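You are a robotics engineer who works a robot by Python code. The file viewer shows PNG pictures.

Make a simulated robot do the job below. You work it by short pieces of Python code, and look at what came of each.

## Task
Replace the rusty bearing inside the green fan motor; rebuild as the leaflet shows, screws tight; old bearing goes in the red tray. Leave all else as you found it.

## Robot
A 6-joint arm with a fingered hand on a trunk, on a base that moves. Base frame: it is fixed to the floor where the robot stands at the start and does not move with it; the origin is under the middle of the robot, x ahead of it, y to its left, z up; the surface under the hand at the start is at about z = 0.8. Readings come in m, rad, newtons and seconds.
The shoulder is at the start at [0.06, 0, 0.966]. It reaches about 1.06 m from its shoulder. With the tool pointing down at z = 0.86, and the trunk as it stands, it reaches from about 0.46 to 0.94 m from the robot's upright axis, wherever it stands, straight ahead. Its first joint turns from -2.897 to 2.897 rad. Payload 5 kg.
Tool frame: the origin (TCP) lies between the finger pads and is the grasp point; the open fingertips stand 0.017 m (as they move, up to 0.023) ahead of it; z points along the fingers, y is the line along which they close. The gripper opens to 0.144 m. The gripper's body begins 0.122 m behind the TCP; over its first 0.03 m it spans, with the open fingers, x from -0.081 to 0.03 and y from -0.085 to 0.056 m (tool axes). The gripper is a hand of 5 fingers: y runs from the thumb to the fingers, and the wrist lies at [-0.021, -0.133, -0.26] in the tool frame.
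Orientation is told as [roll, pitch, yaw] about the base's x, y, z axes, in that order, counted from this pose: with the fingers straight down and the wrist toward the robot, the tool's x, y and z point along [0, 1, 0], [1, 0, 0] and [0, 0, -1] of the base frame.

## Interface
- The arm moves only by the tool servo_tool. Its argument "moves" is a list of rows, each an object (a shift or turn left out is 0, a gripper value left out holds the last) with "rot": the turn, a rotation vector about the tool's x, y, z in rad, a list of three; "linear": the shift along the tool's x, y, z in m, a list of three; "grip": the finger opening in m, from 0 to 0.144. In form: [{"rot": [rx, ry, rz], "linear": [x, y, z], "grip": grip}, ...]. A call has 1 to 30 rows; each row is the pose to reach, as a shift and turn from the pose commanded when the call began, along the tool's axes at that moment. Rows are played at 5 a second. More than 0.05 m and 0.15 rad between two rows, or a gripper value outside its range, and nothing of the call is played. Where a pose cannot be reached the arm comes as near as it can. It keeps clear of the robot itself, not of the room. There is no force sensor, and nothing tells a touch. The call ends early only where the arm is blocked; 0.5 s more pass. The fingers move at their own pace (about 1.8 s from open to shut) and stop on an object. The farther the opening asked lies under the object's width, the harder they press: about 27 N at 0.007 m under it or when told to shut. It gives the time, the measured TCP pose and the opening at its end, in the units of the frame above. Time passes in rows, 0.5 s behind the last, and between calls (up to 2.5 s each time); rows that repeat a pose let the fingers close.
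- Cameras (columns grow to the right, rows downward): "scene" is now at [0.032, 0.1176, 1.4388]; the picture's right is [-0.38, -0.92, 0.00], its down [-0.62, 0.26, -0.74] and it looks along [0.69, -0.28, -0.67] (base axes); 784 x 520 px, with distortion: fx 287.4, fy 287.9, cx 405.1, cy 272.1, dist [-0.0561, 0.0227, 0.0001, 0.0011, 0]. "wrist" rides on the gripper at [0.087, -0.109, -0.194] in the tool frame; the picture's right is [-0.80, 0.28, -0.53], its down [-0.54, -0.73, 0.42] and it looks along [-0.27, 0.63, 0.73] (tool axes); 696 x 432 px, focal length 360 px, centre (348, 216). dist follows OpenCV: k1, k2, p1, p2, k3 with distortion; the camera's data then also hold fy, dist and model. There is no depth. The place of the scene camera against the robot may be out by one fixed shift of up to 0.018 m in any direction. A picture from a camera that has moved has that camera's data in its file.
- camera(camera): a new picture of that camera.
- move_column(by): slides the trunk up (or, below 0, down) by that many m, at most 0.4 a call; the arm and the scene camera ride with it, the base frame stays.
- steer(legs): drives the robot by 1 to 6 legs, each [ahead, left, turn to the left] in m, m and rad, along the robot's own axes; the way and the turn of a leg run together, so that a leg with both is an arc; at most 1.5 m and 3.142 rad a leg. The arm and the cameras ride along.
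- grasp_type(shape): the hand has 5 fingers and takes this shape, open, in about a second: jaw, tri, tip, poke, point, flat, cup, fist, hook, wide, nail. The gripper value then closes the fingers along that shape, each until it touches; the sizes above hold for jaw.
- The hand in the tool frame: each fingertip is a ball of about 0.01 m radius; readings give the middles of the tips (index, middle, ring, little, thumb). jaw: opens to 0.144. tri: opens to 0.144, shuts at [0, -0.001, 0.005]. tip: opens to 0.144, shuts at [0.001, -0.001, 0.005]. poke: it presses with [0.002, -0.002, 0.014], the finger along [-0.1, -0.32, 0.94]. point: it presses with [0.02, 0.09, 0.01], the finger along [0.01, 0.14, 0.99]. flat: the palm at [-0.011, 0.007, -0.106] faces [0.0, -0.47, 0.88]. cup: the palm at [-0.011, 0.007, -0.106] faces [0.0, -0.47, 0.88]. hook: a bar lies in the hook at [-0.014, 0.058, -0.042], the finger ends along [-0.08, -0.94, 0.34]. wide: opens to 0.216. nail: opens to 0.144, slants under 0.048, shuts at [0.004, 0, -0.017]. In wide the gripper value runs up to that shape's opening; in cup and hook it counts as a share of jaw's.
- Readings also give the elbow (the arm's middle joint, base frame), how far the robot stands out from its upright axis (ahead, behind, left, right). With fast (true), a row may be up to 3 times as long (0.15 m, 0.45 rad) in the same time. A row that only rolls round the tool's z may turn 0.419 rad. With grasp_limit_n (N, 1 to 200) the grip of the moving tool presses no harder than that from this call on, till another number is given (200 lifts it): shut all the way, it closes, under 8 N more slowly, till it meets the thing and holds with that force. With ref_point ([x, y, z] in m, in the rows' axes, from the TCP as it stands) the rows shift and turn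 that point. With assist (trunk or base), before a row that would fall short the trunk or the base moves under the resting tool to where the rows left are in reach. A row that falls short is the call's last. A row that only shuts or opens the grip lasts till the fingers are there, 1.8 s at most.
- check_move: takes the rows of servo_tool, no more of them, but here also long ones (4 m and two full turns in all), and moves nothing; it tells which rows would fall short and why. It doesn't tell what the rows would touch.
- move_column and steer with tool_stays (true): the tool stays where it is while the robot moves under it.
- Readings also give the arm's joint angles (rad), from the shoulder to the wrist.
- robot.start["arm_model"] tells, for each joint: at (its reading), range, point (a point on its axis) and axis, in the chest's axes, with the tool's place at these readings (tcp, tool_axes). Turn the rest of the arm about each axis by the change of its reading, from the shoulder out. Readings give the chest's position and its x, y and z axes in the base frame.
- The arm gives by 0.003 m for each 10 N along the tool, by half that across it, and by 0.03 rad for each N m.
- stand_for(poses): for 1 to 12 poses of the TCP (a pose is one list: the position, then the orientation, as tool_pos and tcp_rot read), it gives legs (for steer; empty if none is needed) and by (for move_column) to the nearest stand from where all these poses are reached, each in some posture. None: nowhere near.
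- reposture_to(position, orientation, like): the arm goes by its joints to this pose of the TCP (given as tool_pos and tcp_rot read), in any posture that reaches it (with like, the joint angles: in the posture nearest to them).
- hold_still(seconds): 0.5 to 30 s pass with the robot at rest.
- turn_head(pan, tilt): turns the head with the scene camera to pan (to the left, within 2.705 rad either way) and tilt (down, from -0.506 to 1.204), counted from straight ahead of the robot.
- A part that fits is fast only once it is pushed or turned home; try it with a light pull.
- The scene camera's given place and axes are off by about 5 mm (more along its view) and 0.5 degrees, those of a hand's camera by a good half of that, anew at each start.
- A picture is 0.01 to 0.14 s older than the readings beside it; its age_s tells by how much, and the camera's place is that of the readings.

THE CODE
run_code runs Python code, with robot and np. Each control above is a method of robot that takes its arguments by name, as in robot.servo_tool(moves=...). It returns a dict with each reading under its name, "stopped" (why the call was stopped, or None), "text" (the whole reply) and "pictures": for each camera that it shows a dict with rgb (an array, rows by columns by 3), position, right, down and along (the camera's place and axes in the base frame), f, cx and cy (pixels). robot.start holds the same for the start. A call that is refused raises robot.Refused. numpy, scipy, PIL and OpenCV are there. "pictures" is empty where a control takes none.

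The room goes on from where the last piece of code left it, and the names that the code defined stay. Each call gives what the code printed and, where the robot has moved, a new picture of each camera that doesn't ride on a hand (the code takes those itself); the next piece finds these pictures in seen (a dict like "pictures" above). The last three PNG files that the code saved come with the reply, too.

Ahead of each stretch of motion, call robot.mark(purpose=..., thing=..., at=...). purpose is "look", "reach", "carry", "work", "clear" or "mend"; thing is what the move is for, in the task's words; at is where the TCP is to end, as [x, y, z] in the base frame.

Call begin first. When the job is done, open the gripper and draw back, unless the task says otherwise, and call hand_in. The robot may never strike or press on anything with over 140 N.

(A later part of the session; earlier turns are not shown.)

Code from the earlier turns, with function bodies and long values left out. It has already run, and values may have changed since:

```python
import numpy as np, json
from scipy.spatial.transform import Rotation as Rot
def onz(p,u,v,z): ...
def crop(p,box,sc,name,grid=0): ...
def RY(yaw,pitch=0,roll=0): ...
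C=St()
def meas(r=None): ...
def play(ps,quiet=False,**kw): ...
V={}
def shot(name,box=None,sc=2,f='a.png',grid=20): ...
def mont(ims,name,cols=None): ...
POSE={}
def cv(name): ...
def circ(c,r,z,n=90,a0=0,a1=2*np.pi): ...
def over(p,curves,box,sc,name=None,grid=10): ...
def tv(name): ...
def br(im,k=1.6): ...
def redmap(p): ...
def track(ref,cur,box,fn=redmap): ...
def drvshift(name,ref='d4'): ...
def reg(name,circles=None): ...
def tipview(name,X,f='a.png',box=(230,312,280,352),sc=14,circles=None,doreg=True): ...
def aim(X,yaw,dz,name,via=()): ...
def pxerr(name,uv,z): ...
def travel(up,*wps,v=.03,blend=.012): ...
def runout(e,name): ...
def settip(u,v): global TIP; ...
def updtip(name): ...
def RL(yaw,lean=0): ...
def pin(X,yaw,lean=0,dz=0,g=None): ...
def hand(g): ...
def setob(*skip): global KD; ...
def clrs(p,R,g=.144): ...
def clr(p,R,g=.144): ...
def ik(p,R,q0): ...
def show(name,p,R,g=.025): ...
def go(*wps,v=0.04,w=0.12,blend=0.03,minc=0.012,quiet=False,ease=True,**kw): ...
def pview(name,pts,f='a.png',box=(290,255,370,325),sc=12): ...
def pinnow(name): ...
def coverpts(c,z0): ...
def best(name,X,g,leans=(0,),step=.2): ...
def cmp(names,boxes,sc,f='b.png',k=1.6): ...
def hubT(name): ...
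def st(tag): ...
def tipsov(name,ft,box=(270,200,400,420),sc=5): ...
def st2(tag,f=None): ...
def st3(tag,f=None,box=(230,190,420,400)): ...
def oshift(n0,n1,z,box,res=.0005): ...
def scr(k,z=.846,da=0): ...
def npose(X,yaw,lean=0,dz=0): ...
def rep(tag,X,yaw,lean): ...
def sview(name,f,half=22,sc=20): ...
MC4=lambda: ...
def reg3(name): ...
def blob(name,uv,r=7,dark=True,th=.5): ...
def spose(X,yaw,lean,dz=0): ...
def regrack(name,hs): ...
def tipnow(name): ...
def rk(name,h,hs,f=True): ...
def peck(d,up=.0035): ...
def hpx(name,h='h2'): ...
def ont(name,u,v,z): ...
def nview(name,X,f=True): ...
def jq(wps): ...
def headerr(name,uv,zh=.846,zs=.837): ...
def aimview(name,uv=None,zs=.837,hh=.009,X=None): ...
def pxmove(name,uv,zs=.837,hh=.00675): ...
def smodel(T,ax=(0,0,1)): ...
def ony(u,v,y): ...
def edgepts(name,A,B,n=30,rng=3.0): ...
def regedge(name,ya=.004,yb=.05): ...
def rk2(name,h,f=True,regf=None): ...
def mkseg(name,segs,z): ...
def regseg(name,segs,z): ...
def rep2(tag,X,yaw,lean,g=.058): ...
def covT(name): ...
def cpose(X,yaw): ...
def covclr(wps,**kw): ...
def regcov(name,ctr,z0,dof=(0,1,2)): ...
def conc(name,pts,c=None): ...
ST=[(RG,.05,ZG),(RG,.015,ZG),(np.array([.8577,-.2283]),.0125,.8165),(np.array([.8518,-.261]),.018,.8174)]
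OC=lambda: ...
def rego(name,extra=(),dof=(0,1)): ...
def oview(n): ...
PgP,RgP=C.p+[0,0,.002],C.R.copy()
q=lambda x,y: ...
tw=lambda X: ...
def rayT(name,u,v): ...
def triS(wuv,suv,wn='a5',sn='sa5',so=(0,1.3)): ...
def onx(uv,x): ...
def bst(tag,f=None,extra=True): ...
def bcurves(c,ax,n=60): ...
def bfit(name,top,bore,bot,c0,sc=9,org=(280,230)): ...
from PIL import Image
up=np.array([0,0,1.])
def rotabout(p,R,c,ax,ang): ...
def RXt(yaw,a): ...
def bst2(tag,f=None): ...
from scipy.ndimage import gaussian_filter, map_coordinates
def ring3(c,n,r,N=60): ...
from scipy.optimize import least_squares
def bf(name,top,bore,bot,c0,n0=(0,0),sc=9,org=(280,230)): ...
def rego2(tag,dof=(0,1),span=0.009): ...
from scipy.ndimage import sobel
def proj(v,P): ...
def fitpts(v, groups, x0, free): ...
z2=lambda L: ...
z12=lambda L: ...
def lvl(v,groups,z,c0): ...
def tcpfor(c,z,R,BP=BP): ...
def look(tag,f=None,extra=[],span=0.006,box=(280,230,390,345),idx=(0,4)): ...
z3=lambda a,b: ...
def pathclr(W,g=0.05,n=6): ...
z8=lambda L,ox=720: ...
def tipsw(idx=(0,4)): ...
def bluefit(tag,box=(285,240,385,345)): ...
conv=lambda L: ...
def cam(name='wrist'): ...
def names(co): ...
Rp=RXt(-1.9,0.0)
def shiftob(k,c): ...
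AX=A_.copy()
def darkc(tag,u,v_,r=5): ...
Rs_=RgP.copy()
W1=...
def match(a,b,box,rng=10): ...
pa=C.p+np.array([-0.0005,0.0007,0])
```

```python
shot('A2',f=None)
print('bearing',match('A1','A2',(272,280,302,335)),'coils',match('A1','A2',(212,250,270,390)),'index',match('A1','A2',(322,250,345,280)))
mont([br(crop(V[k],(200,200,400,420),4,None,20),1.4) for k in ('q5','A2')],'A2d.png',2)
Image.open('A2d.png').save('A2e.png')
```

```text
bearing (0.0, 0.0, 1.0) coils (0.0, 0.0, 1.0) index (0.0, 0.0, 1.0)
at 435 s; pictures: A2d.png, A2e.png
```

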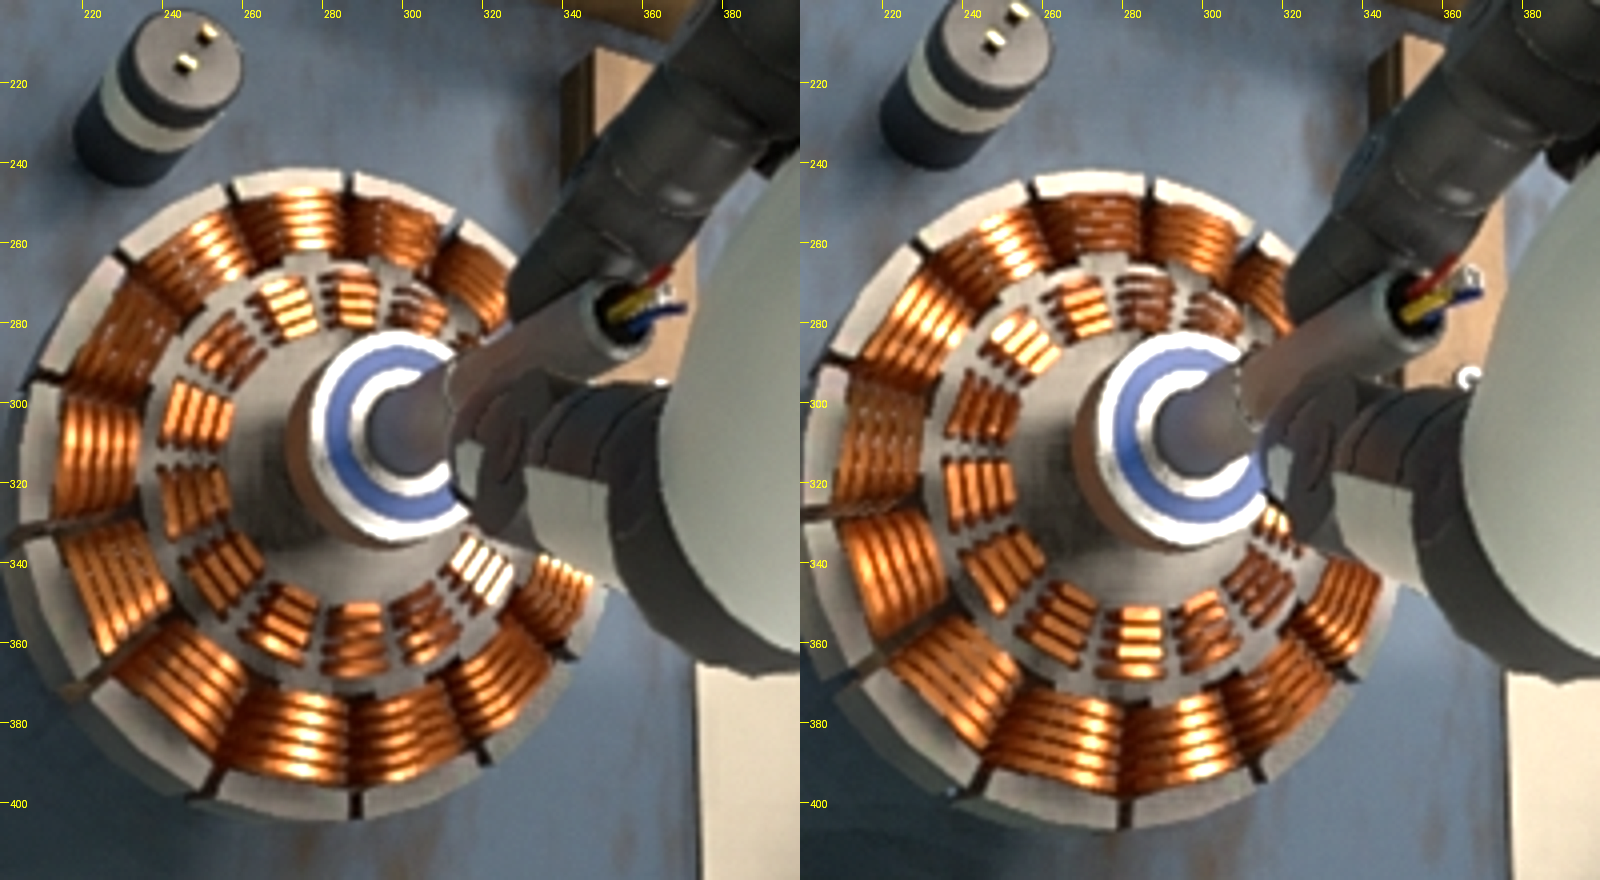

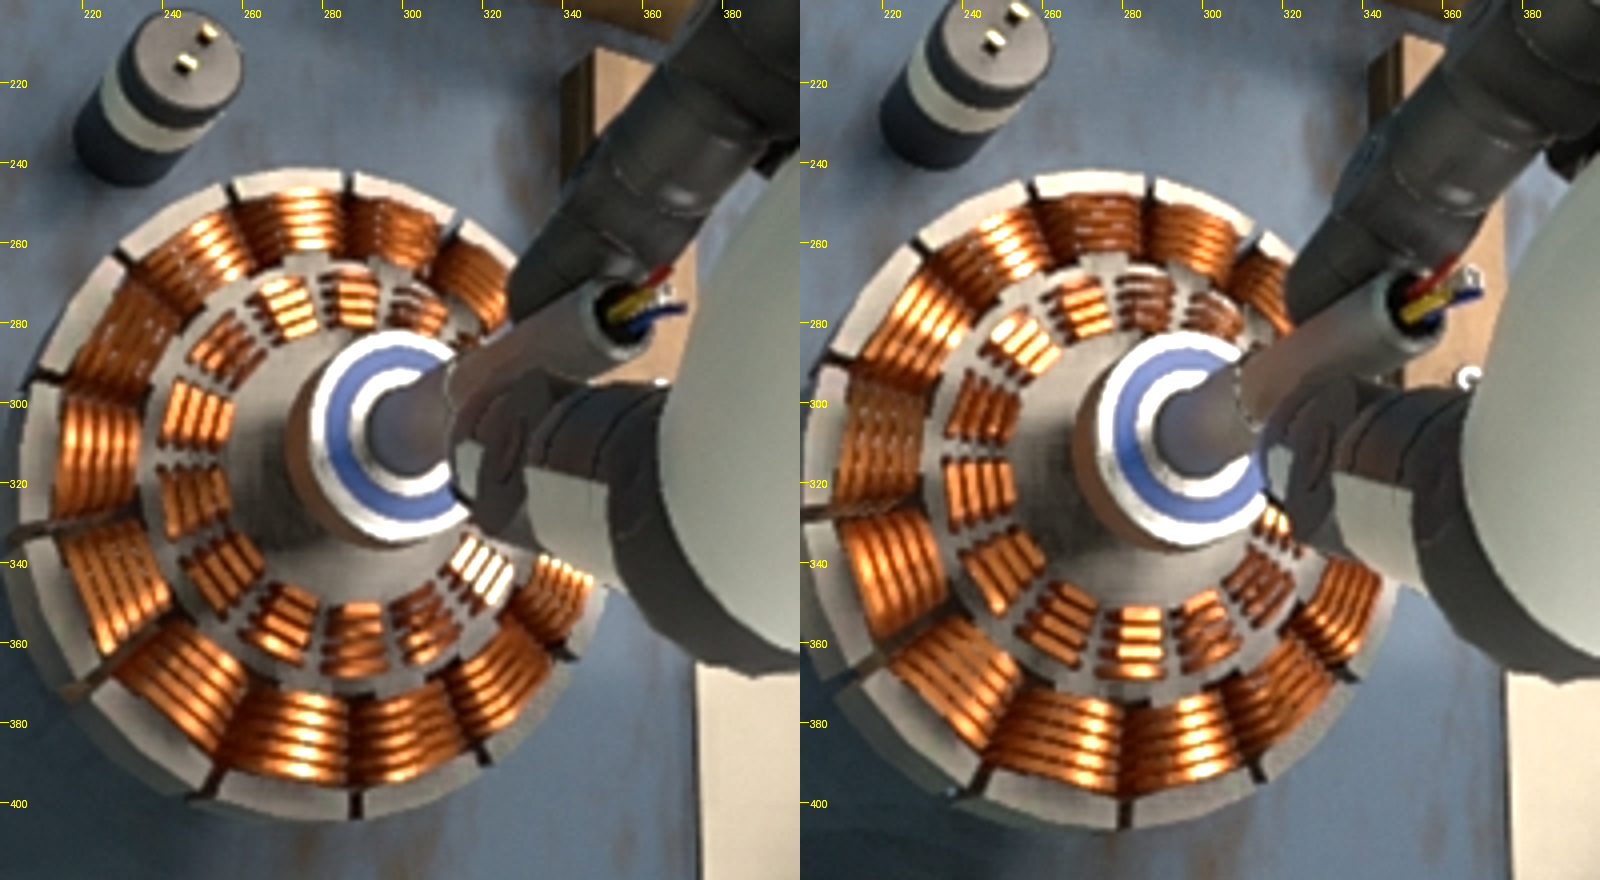

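```python
def gmag(tag,s=0.7):
    g=gaussian_filter(V[tag]['rgb'].astype(float),(s,s,0)); return np.sqrt((sobel(g,0)**2+sobel(g,1)**2).sum(2))
def toolcam(tag):
    v=tv(tag); return v
vt=tv('A2'); print({k:np.round(vt[k],4) for k in ('position','right','down','along','f','cx','cy')})
print(ST if 'ST' in globals() else None)
a=br(crop(V['A2'],(195,230,375,415),5.5,None,10),1.5); a.save('A2f.png')
a=br(crop(V['q2'],(195,230,375,415),5.5,None,10),1.5); a.save('q2f.png')
```

```text
{'position': array([ 0.085 , -0.111 , -0.1956]), 'right': array([-0.796 ,  0.2846, -0.5342]), 'down': array([-0.5428, -0.7262,  0.422 ]), 'along': array([-0.2678,  0.6259,  0.7325]), 'f': 360.2368, 'cx': 347.5, 'cy': 215.5}
[(array([ 0.767 , -0.2835]), 0.05, 0.8194), (array([ 0.767 , -0.2835]), 0.015, 0.8194), (array([ 0.8577, -0.2283]), 0.0125, 0.8165), (array([ 0.8518, -0.261 ]), 0.018, 0.8174)]
at 435 s; pictures: A2f.png, q2f.png
```

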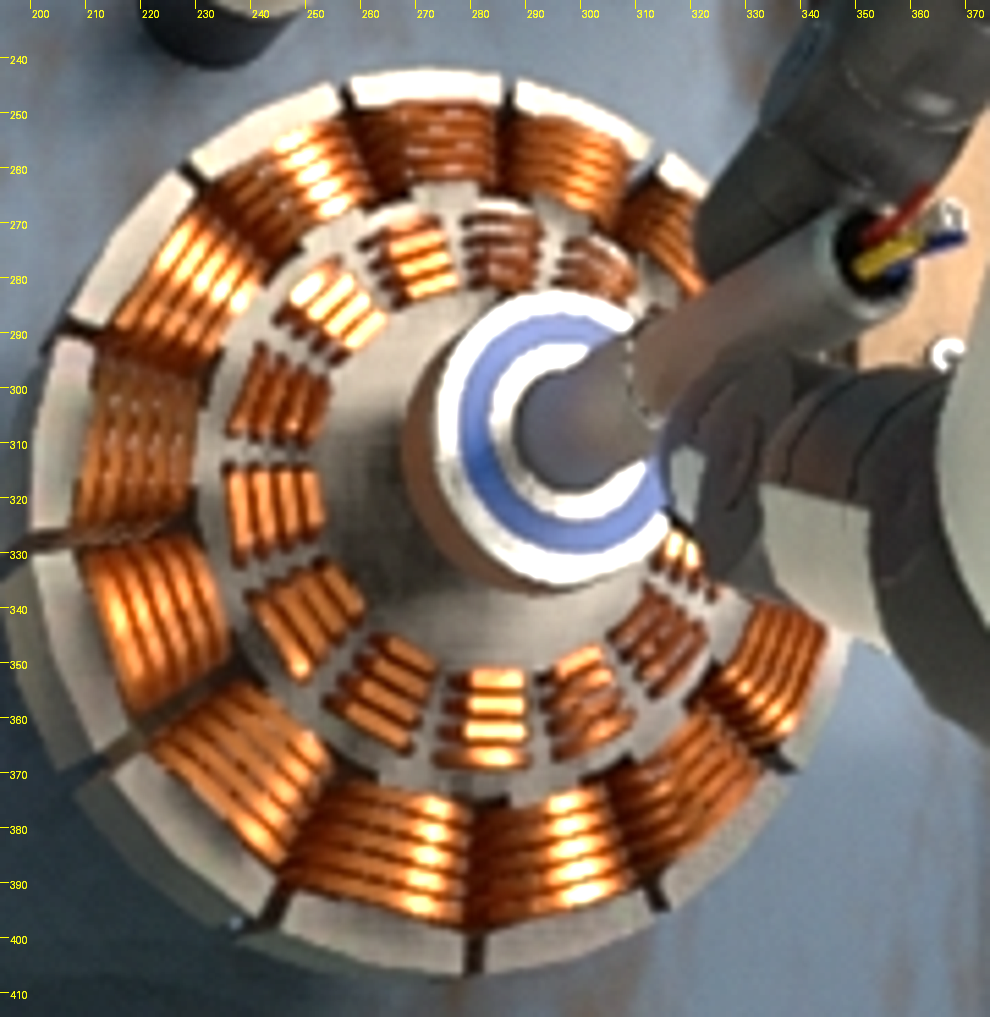

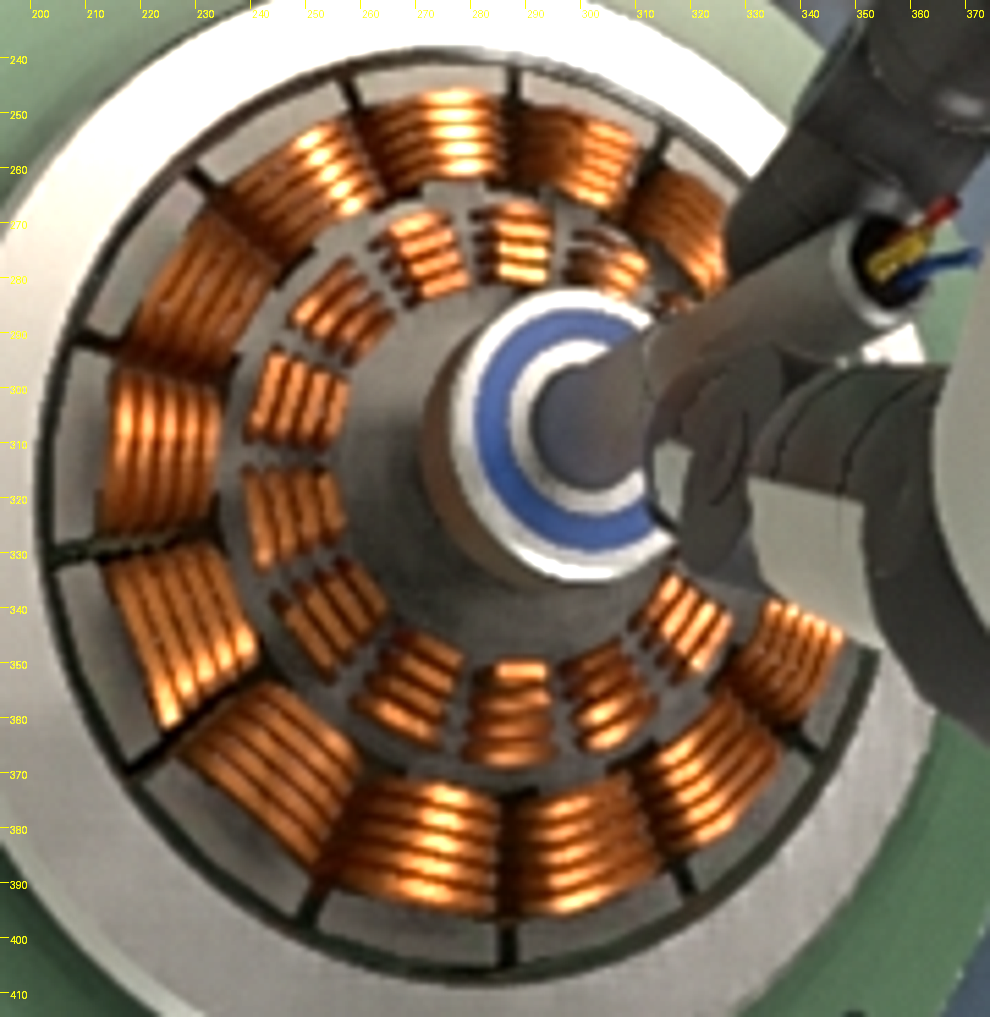

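```python
z55=lambda L: np.array(L,float)/5.5+np.array([195,230])-0.5
pq=z55([(343,72),(514,66),(666,132),(190,172),(75,337),(52,557),(131,773),(306,921),(508,968),(690,897),(818,757),(578,429),(883,265)])
pA=z55([(342,84),(510,77),(660,143),(183,167),(68,322),(33,541),(103,757),(270,918),(473,972),(660,908),(793,767),(561.5,432.5),(870,260)])
zz=[0.8435]*11+[0.868,0.9429]
vq=cv('q2'); Wq=np.array([onz(vq,a,b,z) for (a,b),z in zip(pq,zz)])
cq=least_squares(lambda x:np.linalg.norm(Wq[:11,:2]-x[:2],axis=1)-x[2],[0.81,-0.09,0.065]).x
print('circle',cq,'bearing',Wq[11],'shaft top',Wq[12],POSE.get('q2',[None])[0],V['q2']['mp'])
Lq=Wq-np.r_[cq[:2],0.8435]   # stator frame
def pnp(P,px,x0,wt=None):
    def res(x):
        X=P@Rot.from_rotvec(x[3:]).as_matrix().T+x[:3]
        return ((proj(vA,X)-px)*(1 if wt is None else wt[:,None])).ravel()
    s=least_squares(res,x0,x_scale=[1e-3]*3+[0.01]*3); return s.x,np.sqrt((s.fun**2).mean())
vA=cv('A2'); wt=np.r_[np.ones(11),3,3]
x,rms=pnp(Lq,pA,np.r_[0.767,-0.283,0.868,0,0,0],wt); print(x,rms)
mp,mR=V['A2']['mp'],V['A2']['mR']; Rst=Rot.from_rotvec(x[3:]).as_matrix()
STc=mR.T@(x[:3]-mp); STn=mR.T@Rst[:,2]; print('stator top centre in tool',STc*1000,'axis in tool',STn,'axis world',Rst[:,2])
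mq,Rq_=V['q2']['mp'],V['q2']['mR']
tq=POSE.get('q2',(mq,Rq_)); print('q2: centre in tool',tq[1].T@(np.r_[cq[:2],0.8435]-tq[0])*1000,tq[1].T@up)
```

```text
circle [ 0.8115 -0.0926  0.0644] bearing [ 0.8121 -0.0927  0.868 ] shaft top [ 0.8112 -0.0931  0.9429] None [ 0.8097 -0.0924  0.9215]
[ 0.7702 -0.2819  0.8671  0.0182 -0.0107 -0.0895] 0.5472670154857343
stator top centre in tool [ 3.2148 -1.5452 80.7404] axis in tool [-0.0091  0.0247 -0.9997] axis world [-0.0115 -0.0177  0.9998]
q2: centre in tool [ 1.8316 -0.6508 77.9966] [-0.001  0.003 -1.   ]
at 435 s; pictures: none, as the robot has not moved
```

```python
def upright(R,n):
    a=R@n; ax=np.cross(a,up); return Rot.from_rotvec(ax).as_matrix()@R
Rs2=upright(RY(-1.9),STn); print(Rs2@STn)
def stp(c,z): return np.r_[c,z]-Rs2@STc
W1=[(np.r_[C.p[:2],1.0],Rs_,0.0),(stp(AX,0.921),Rs2,0.0),(stp(AX,0.8745),Rs2,0.0)]
go(*W1,v=0.02,w=0.05,minc=-1,blend=0.025,grasp_limit_n=18)
D=look('A3'); tipsw()
print('bearing',match('A2','A3',(272,280,302,335)),'coils',match('A2','A3',(212,250,270,390)),'shaft top',match('A2','A3',(343,266,360,286)))
mp,mR=meas(); sc_=mp+mR@STc; A_=AX+D[:2]; print('stator centre',sc_,'rel',(sc_[:2]-A_)*1000,'axis',mR@STn)
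v=cv('A3')
br(over(v,[circ(A_,0.0668,0.8445,120),circ(A_,0.1076,0.832,120),circ(sc_[:2],0.0644,sc_[2],120),circ(sc_[:2],0.0644,sc_[2]-0.022,120)],(140,200,380,432),4.3,None,10),1.4).save('A3s.png')
```

```text
[-0. -0.  1.]
t 439.0 pos [ 0.8051 -0.1031  0.9554] rot [-0.008, -0.026, -1.897] w 0.0 err mm [-1.6 -1.6  0.1] mrad [-1.6 -0.7  2.9] 
A3 w 0.0 D [-0.8 -0.1  0. ] score -28.2 ft [[2.7, 5.6, 6.0], [0.3, -12.2, 5.4]] tips in motor [[-2.4, -6.5, 949.5], [1.0, 11.1, 949.7]]
tips [[805.8, -109.4, 949.5], [809.2, -91.8, 949.7]] tool [[2.7, 5.6, 6.0], [0.3, -12.2, 5.4]]
bearing (10.0, -2.75, 0.21) coils (-10.0, -10.0, 0.27) shaft top (7.25, 8.5, 0.47)
stator centre [ 0.8074 -0.1044  0.8746] rel [-0.8285 -1.5654] axis [-0.0007  0.0016  1.    ]
at 439 s; pictures: scene, A3s.png
```

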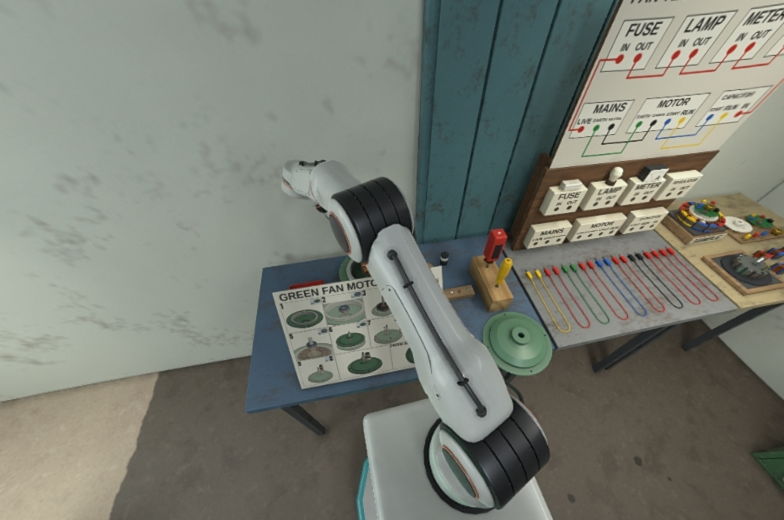

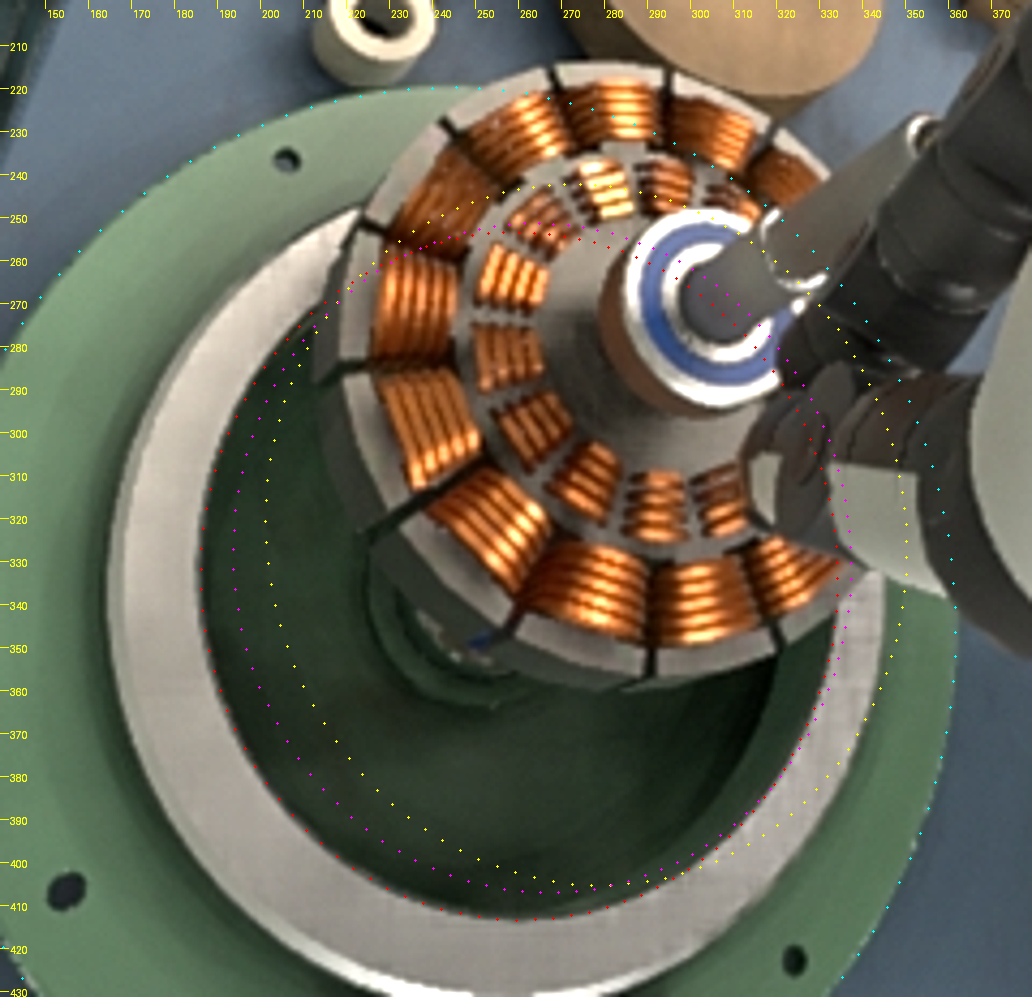

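```python
br(Image.fromarray(V['A3']['rgb']).resize((1392,864),Image.LANCZOS),1.2).save('A3f.png')
br(crop(V['A3'],(205,195,385,380),5.5,None,10),1.5).save('A3g.png')
crop(seen['scene'],(320,220,470,320),7,'A3h.png',10)
```

```text
at 439 s; pictures: A3f.png, A3g.png, A3h.png
```

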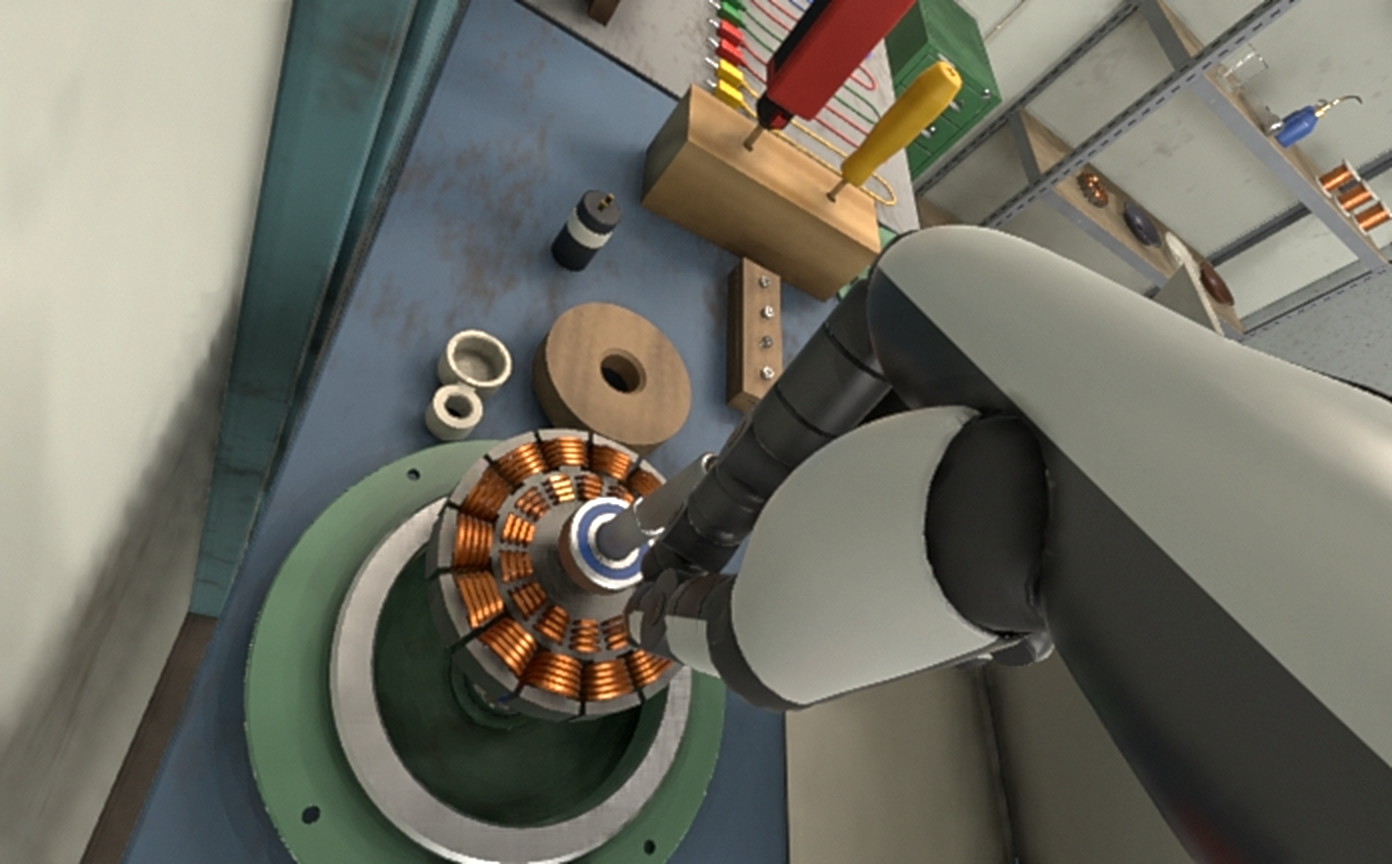

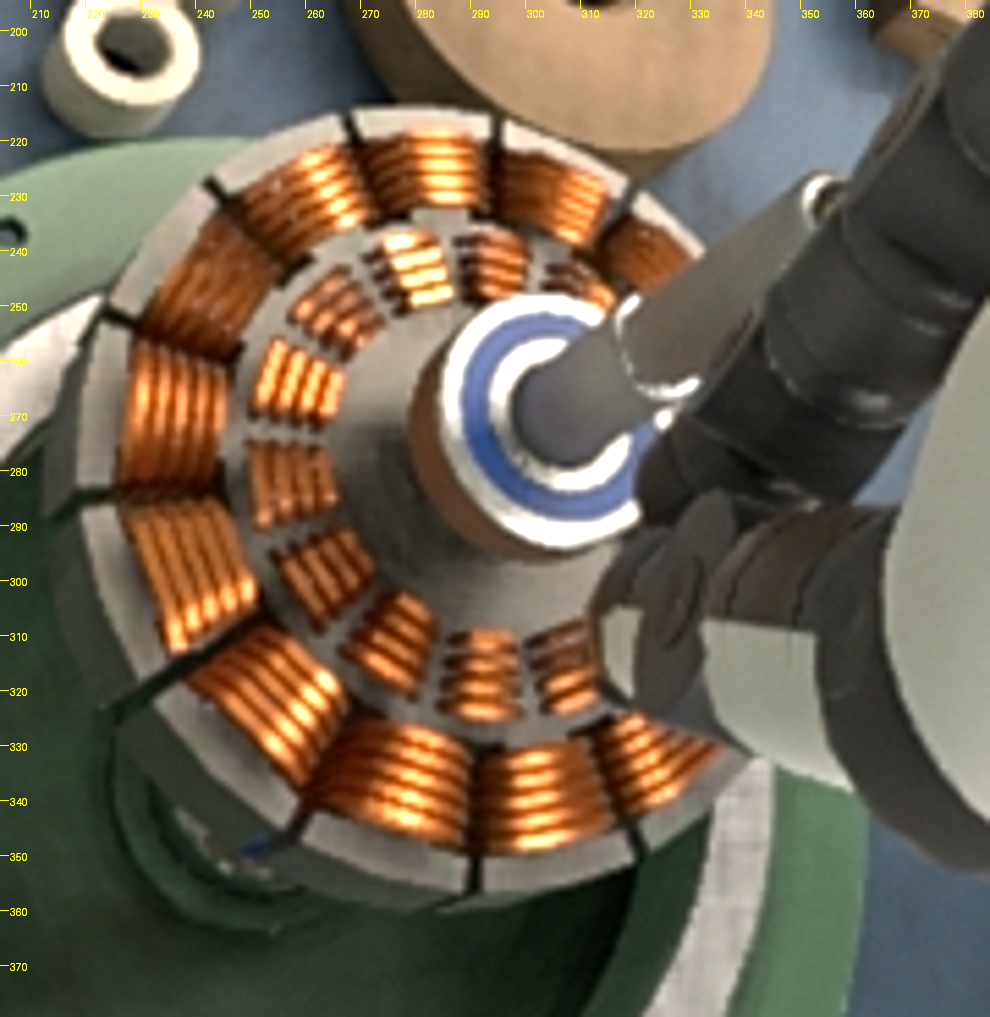

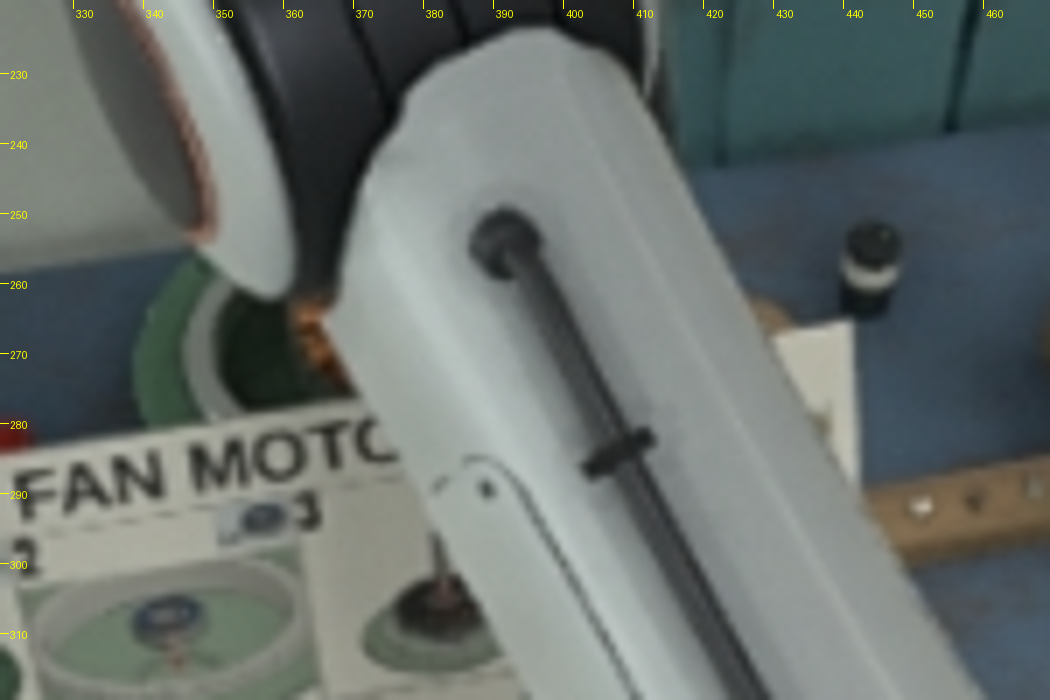

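```python
zA=lambda L: np.array(L,float)/5.5+np.array([205,195])-0.5
p3=zA([(346,112),(500,117),(633,184),(207,180),(105,310),(78,497),(147,687),(297,830),(474,890),(643,858),(552,415)])
idx=[0,1,2,3,4,5,6,7,8,9,11]
vA=cv('A3')
x,rms=pnp(Lq[idx],p3,np.r_[0.80,-0.15,0.867,0,0,0],np.r_[np.ones(10),3]); print(x,rms)
Rst=Rot.from_rotvec(x[3:]).as_matrix(); print('axis',Rst[:,2],'rel',(x[:2]-AX)*1000)
stop_=x[:3]+Rst@Lq[12]; print('shaft top',stop_,proj(vA,stop_),'in tool',V['A3']['mR'].T@(stop_-V['A3']['mp'])*1000)
br(over(vA,[ring3(x[:3],Rst[:,2],0.0644,120),ring3(stop_,Rst[:,2],0.0064,20),ring3(x[:3]+Rst[:,2]*0.0245,Rst[:,2],0.02,40)],(205,195,385,380),5.5,None,10),1.5).save('A3i.png')
```

```text
[ 0.7997 -0.1399  0.8677 -0.0026  0.0031 -0.038 ] 0.4175929618159599
axis [0.0032 0.0026 1.    ] rel [ -9.226  -37.1432]
shaft top [ 0.7998 -0.1402  0.9671] [[356.099  234.0669]] in tool [  6.7516  37.1724 -10.8355]
at 439 s; pictures: A3i.png
```

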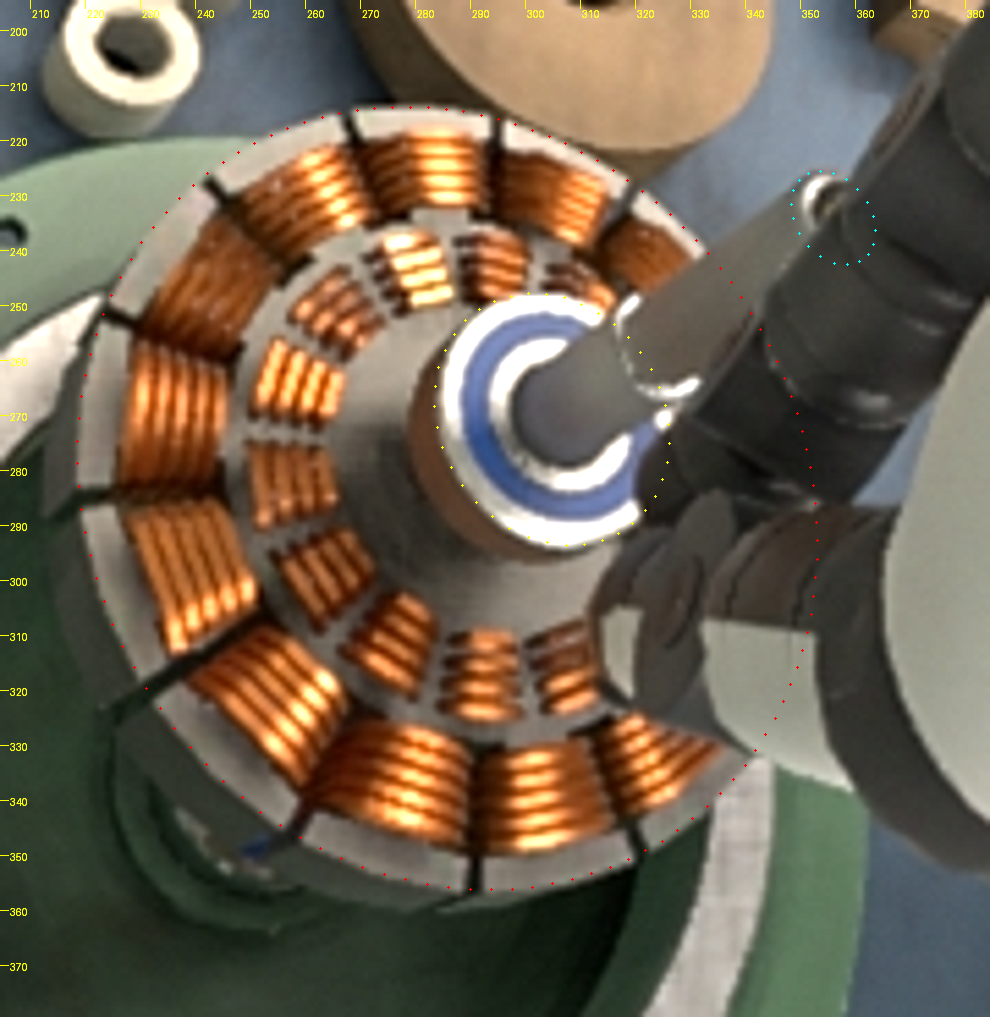

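```python
robot.mark(purpose='mend',thing='stator',at=[0.80,-0.14,0.946])
sx=np.array([0.7997,-0.1399]); Rp=RY(-1.9); tyy=Rp[:,1]
pg=np.r_[sx,0.9445]-Rp@np.array([0.0016,-0.0006,0])
pa=C.p.copy()
play([(pa-tyy*0.004+up*0.012,Rp,0.0),(pa-tyy*0.003+up*0.03,Rp,0.0),(pa+tyy*0.012+up*0.043,Rp,0.02),(pg+up*0.053-tyy*0.005,Rp,0.032),(pg+up*0.048,Rp,0.032),(pg+up*0.03,Rp,0.032),(pg+up*0.012,Rp,0.032),(pg+up*0.003,Rp,0.032),(pg,Rp,0.032)],grasp_limit_n=9)
shot('A4',f=None); tipsw()
for k in ('q1','A0'): print(k,'bearing',match(k,'A4',(272,280,302,335)),'shaft top',match(k,'A4',(345,268,362,288)),'coils',match(k,'A4',(212,250,270,390)))
mont([br(crop(V[k],(200,200,400,420),4,None,20),1.3) for k in ('q1','A4')],'A4c.png',2); Image.open('A4c.png').save('A4d.png')
```

```text
t 441.2 pos [ 0.7975 -0.1413  0.945 ] rot [-0.004, -0.001, -1.898] w 0.0326 err mm [-0.5 -1.3  0.5] mrad [0.3 4.1 2. ] 
tips [[790.6, -166.2, 940.0], [807.1, -115.8, 940.9]] tool [[1.5, 25.8, 5.0], [0.9, -27.2, 4.1]]
q1 bearing (-3.25, 0.75, 0.94) shaft top (-2.5, 0.25, 0.94) coils (-4.0, 0.0, 0.62)
A0 bearing (-4.0, 2.0, 0.92) shaft top (-3.75, 1.5, 0.86) coils (-3.0, -3.25, 0.63)
at 441 s; pictures: scene, A4c.png, A4d.png
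```

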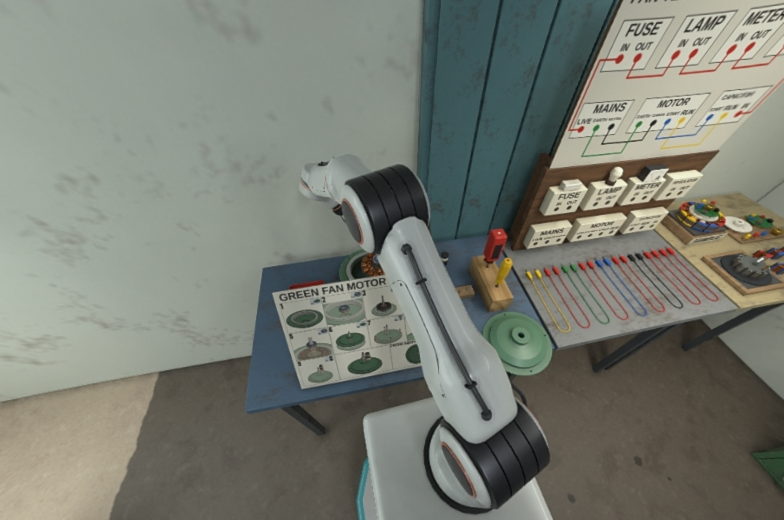

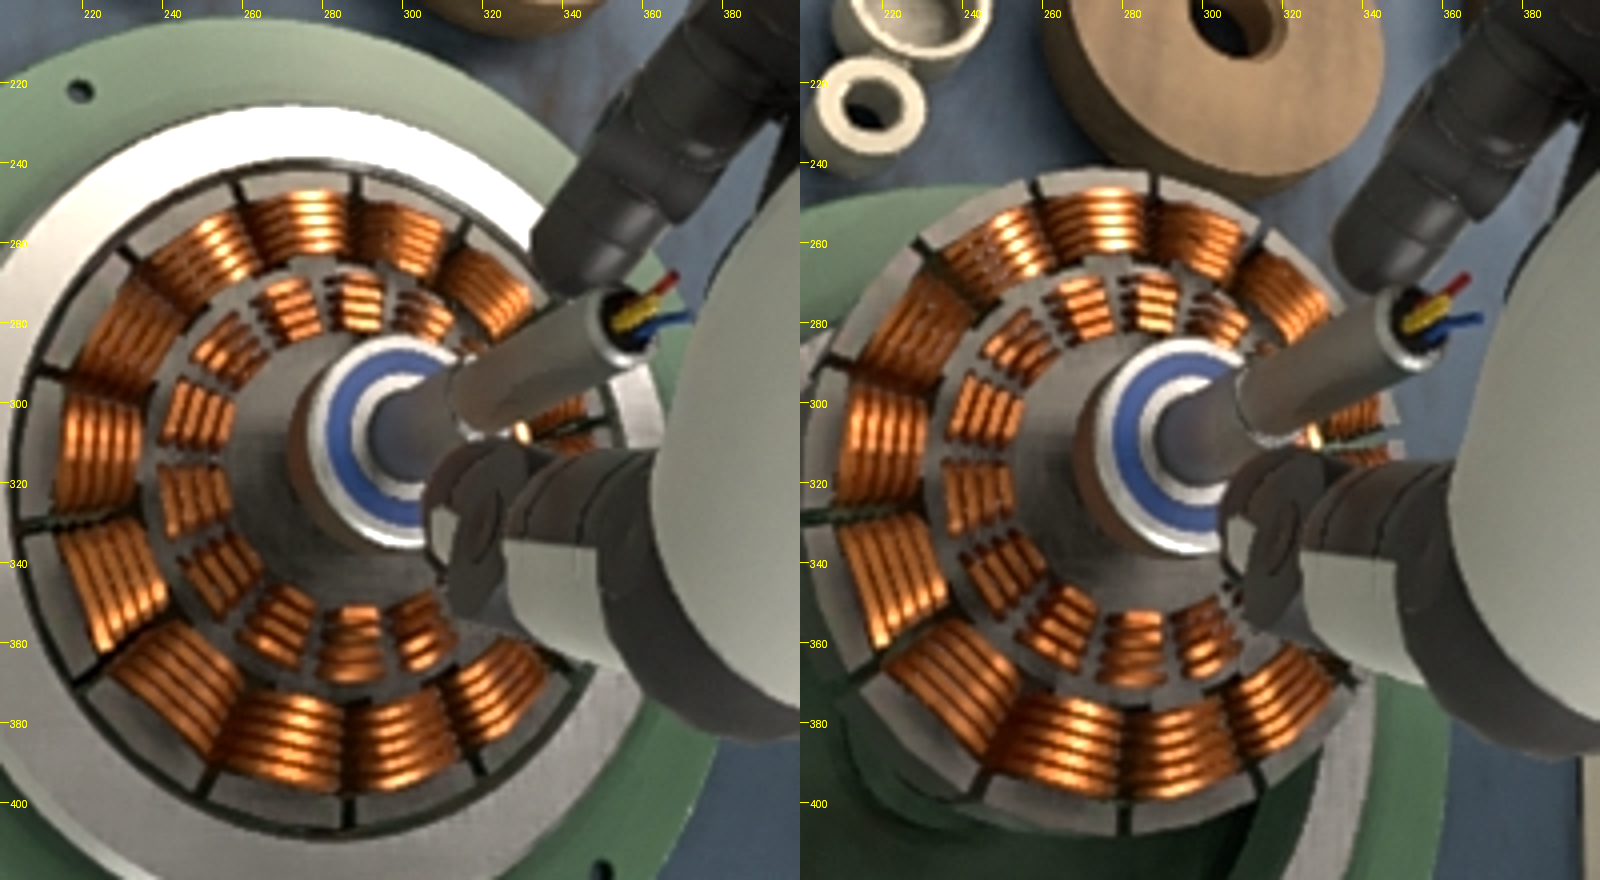

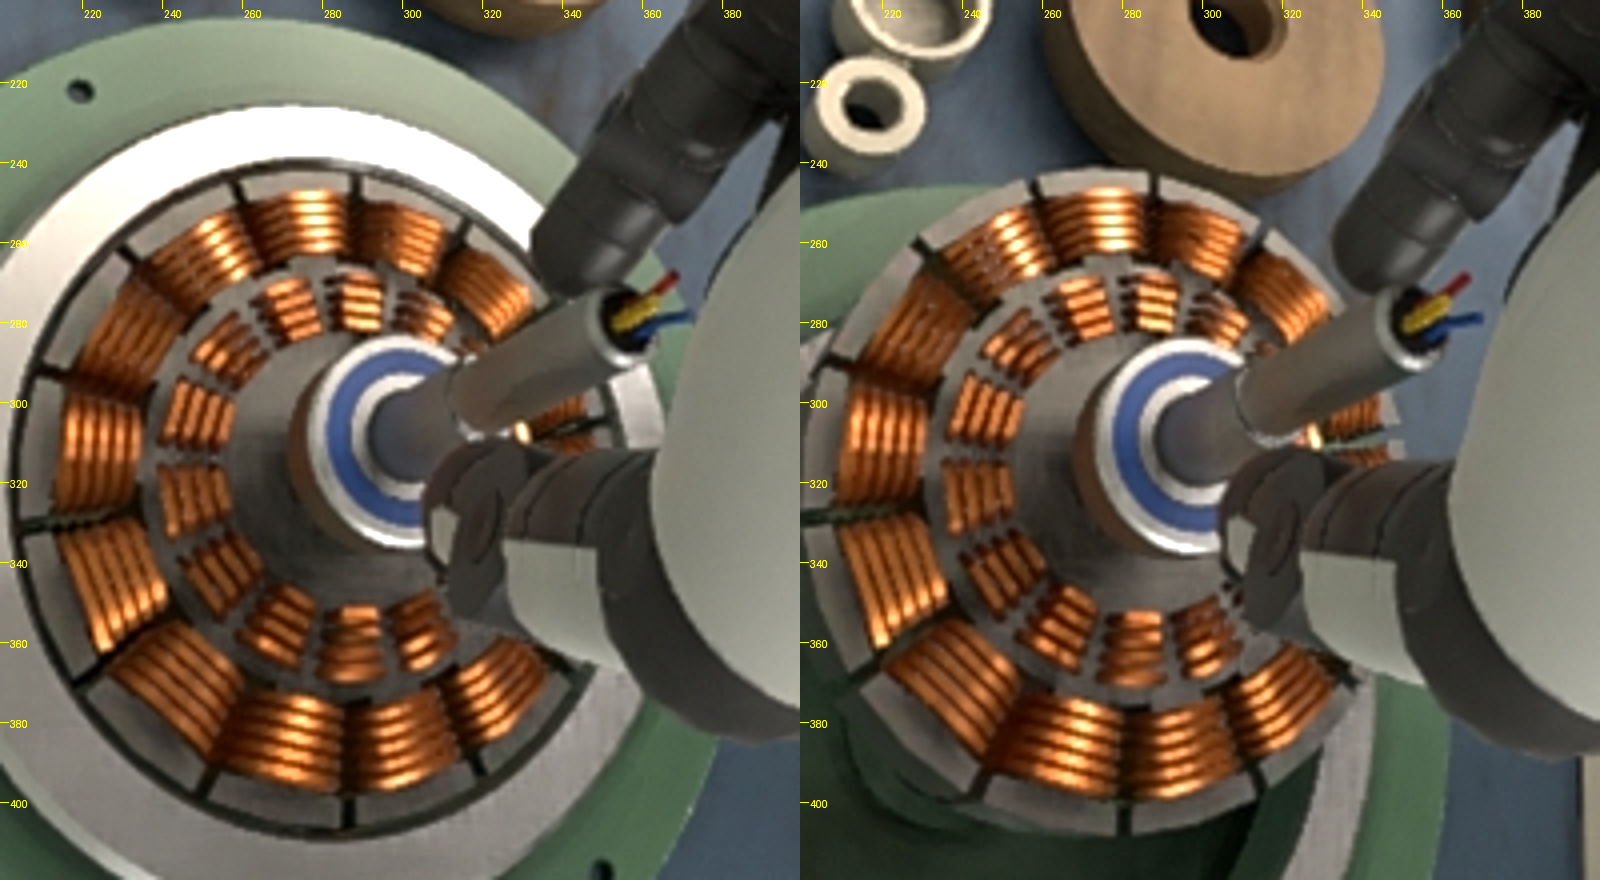

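```python
pa=C.p+np.array([0.0024,0.0008,0])
play([(pa,Rp,0.024),(pa,Rp,0.018)]+[(pa,Rp,0.0)]*4+[(pa+up*d,Rp,0.0) for d in (0.002,0.0045)],grasp_limit_n=9)
D=look('A5'); tipsw()
for k in ('q2',): print(k,'bearing',match(k,'A5',(272,280,302,335)),'shaft top',match(k,'A5',(345,268,362,288)),'coils',match(k,'A5',(212,250,270,390)))
br(crop(V['A5'],(195,230,375,415),5.5,None,10),1.5).save('A5f.png')
```

```text
t 444.3 pos [ 0.8    -0.1404  0.9471] rot [-0.004, -0.001, -1.898] w 0.0102 err mm [-0.4 -1.2 -1.9] mrad [0.3 4.1 2. ] 
A5 w 0.0102 D [0.5 0.6 0. ] score -24.4 ft [[2.1, 12.1, 5.1], [-0.1, -17.5, 3.7]] tips in motor [[-11.4, -50.3, 942.0], [-3.9, -21.6, 943.4]]
tips [[798.1, -152.5, 942.0], [805.5, -123.8, 943.4]] tool [[2.1, 12.1, 5.1], [-0.1, -17.5, 3.7]]
q2 bearing (-0.75, 3.0, 0.96) shaft top (-0.25, 4.0, 0.95) coils (-0.75, 1.75, 0.64)
at 444 s; pictures: scene, A5f.png
```

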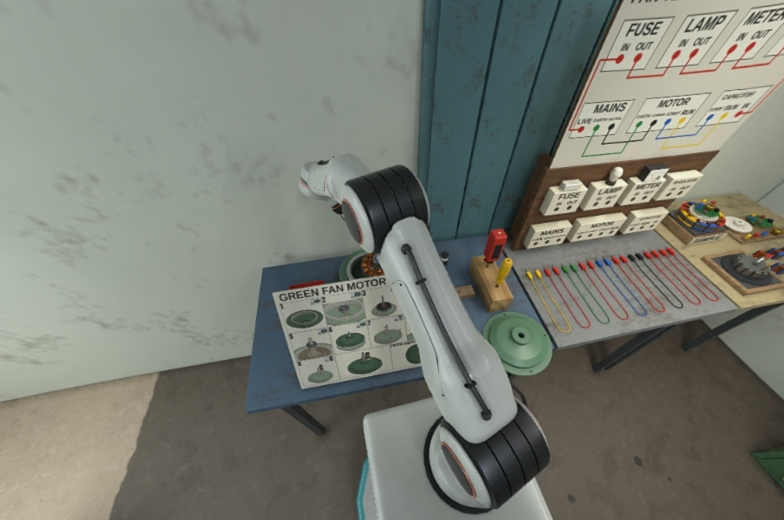

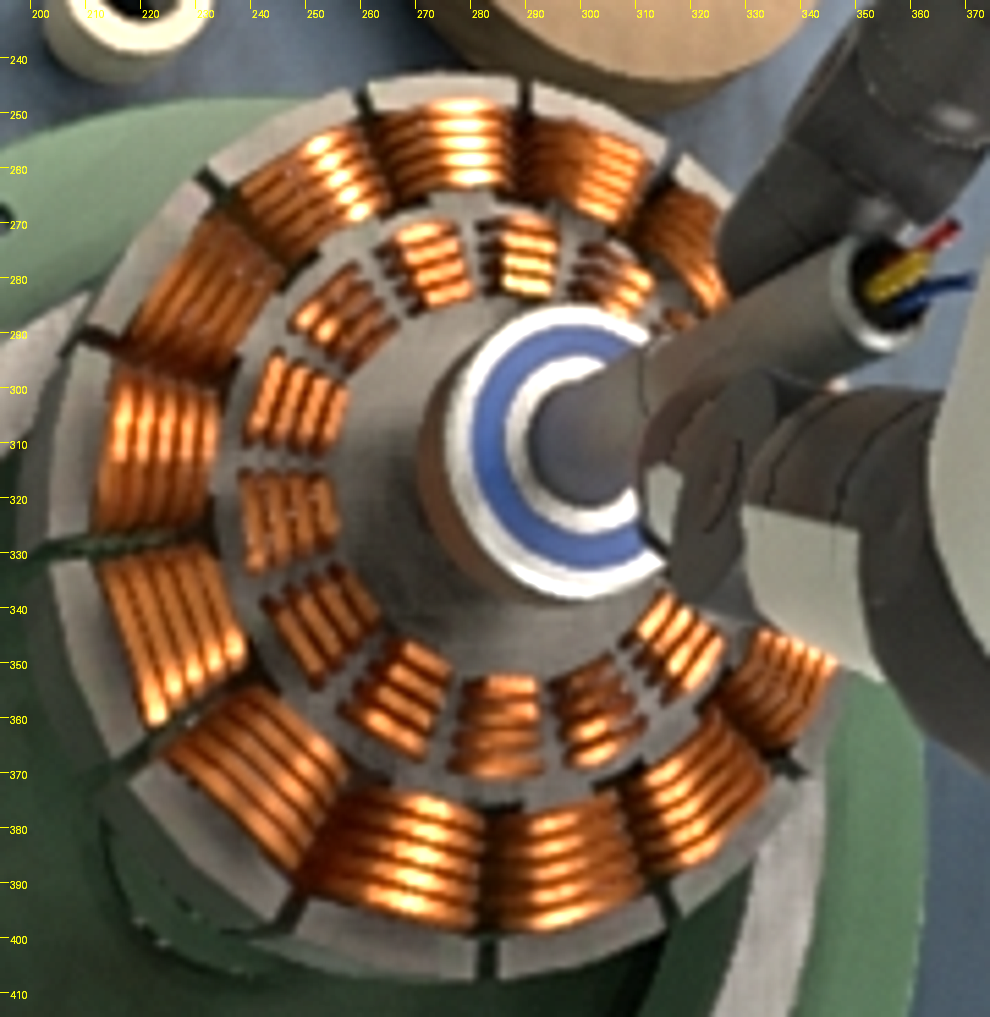

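```python
p5=z55([(360,85),(526,80),(675,148),(202,172),(78,332),(50,550),(124,770),(288,922),(488,977),(673,917),(800,775),(575,446),(879,293)])
vA=cv('A5'); x,rms=pnp(Lq,p5,np.r_[0.80,-0.14,0.868,0,0,0],np.r_[np.ones(11),3,3]); print(x,rms)
mp,mR=V['A5']['mp'],V['A5']['mR']; Rst=Rot.from_rotvec(x[3:]).as_matrix()
STc=mR.T@(x[:3]-mp); STn=mR.T@Rst[:,2]; print('centre in tool',STc*1000,'axis in tool',STn,'axis world',Rst[:,2])
print(rego2('A3'),rego2('z12'))
```

```text
[ 0.8004 -0.1398  0.8668 -0.0092 -0.0031 -0.0321] 0.4726503840313969
centre in tool [ 0.4618 -0.795  80.2969] axis in tool [-0.0098 -0.0068 -0.9999] axis world [-0.003   0.0092  1.    ]
(array([-0.0008, -0.0001,  0.    ]), -28.244212910608834) (array([-0., -0.,  0.]), -32.57534126897029)
at 444 s; pictures: none, as the robot has not moved
```

```python
pa=C.p.copy()
play([(pa+up*d,Rp,0.0) for d in (0.002,0.0045)])
shot('A6',f=None); tipsw()
print('bearing',match('A5','A6',(272,284,302,338)),'shaft top',match('A5','A6',(345,272,362,292)),'coils',match('A5','A6',(212,250,270,390)),'wood ring',match('A5','A6',(270,200,335,240)))
```

```text
t 445.0 pos [ 0.8006 -0.1391  0.9536] rot [-0.004, -0.001, -1.898] w 0.0102 err mm [0.2 0.1 0.1] mrad [0.3 4.1 2. ] 
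tips [[798.7, -151.2, 948.5], [806.1, -122.5, 949.9]] tool [[2.1, 12.1, 5.1], [-0.1, -17.5, 3.7]]
bearing (-1.25, 2.0, 0.98) shaft top (-3.5, 3.75, 0.92) coils (-0.5, 1.75, 0.92) wood ring (-1.0, 2.25, 1.0)
at 445 s; pictures: scene
```

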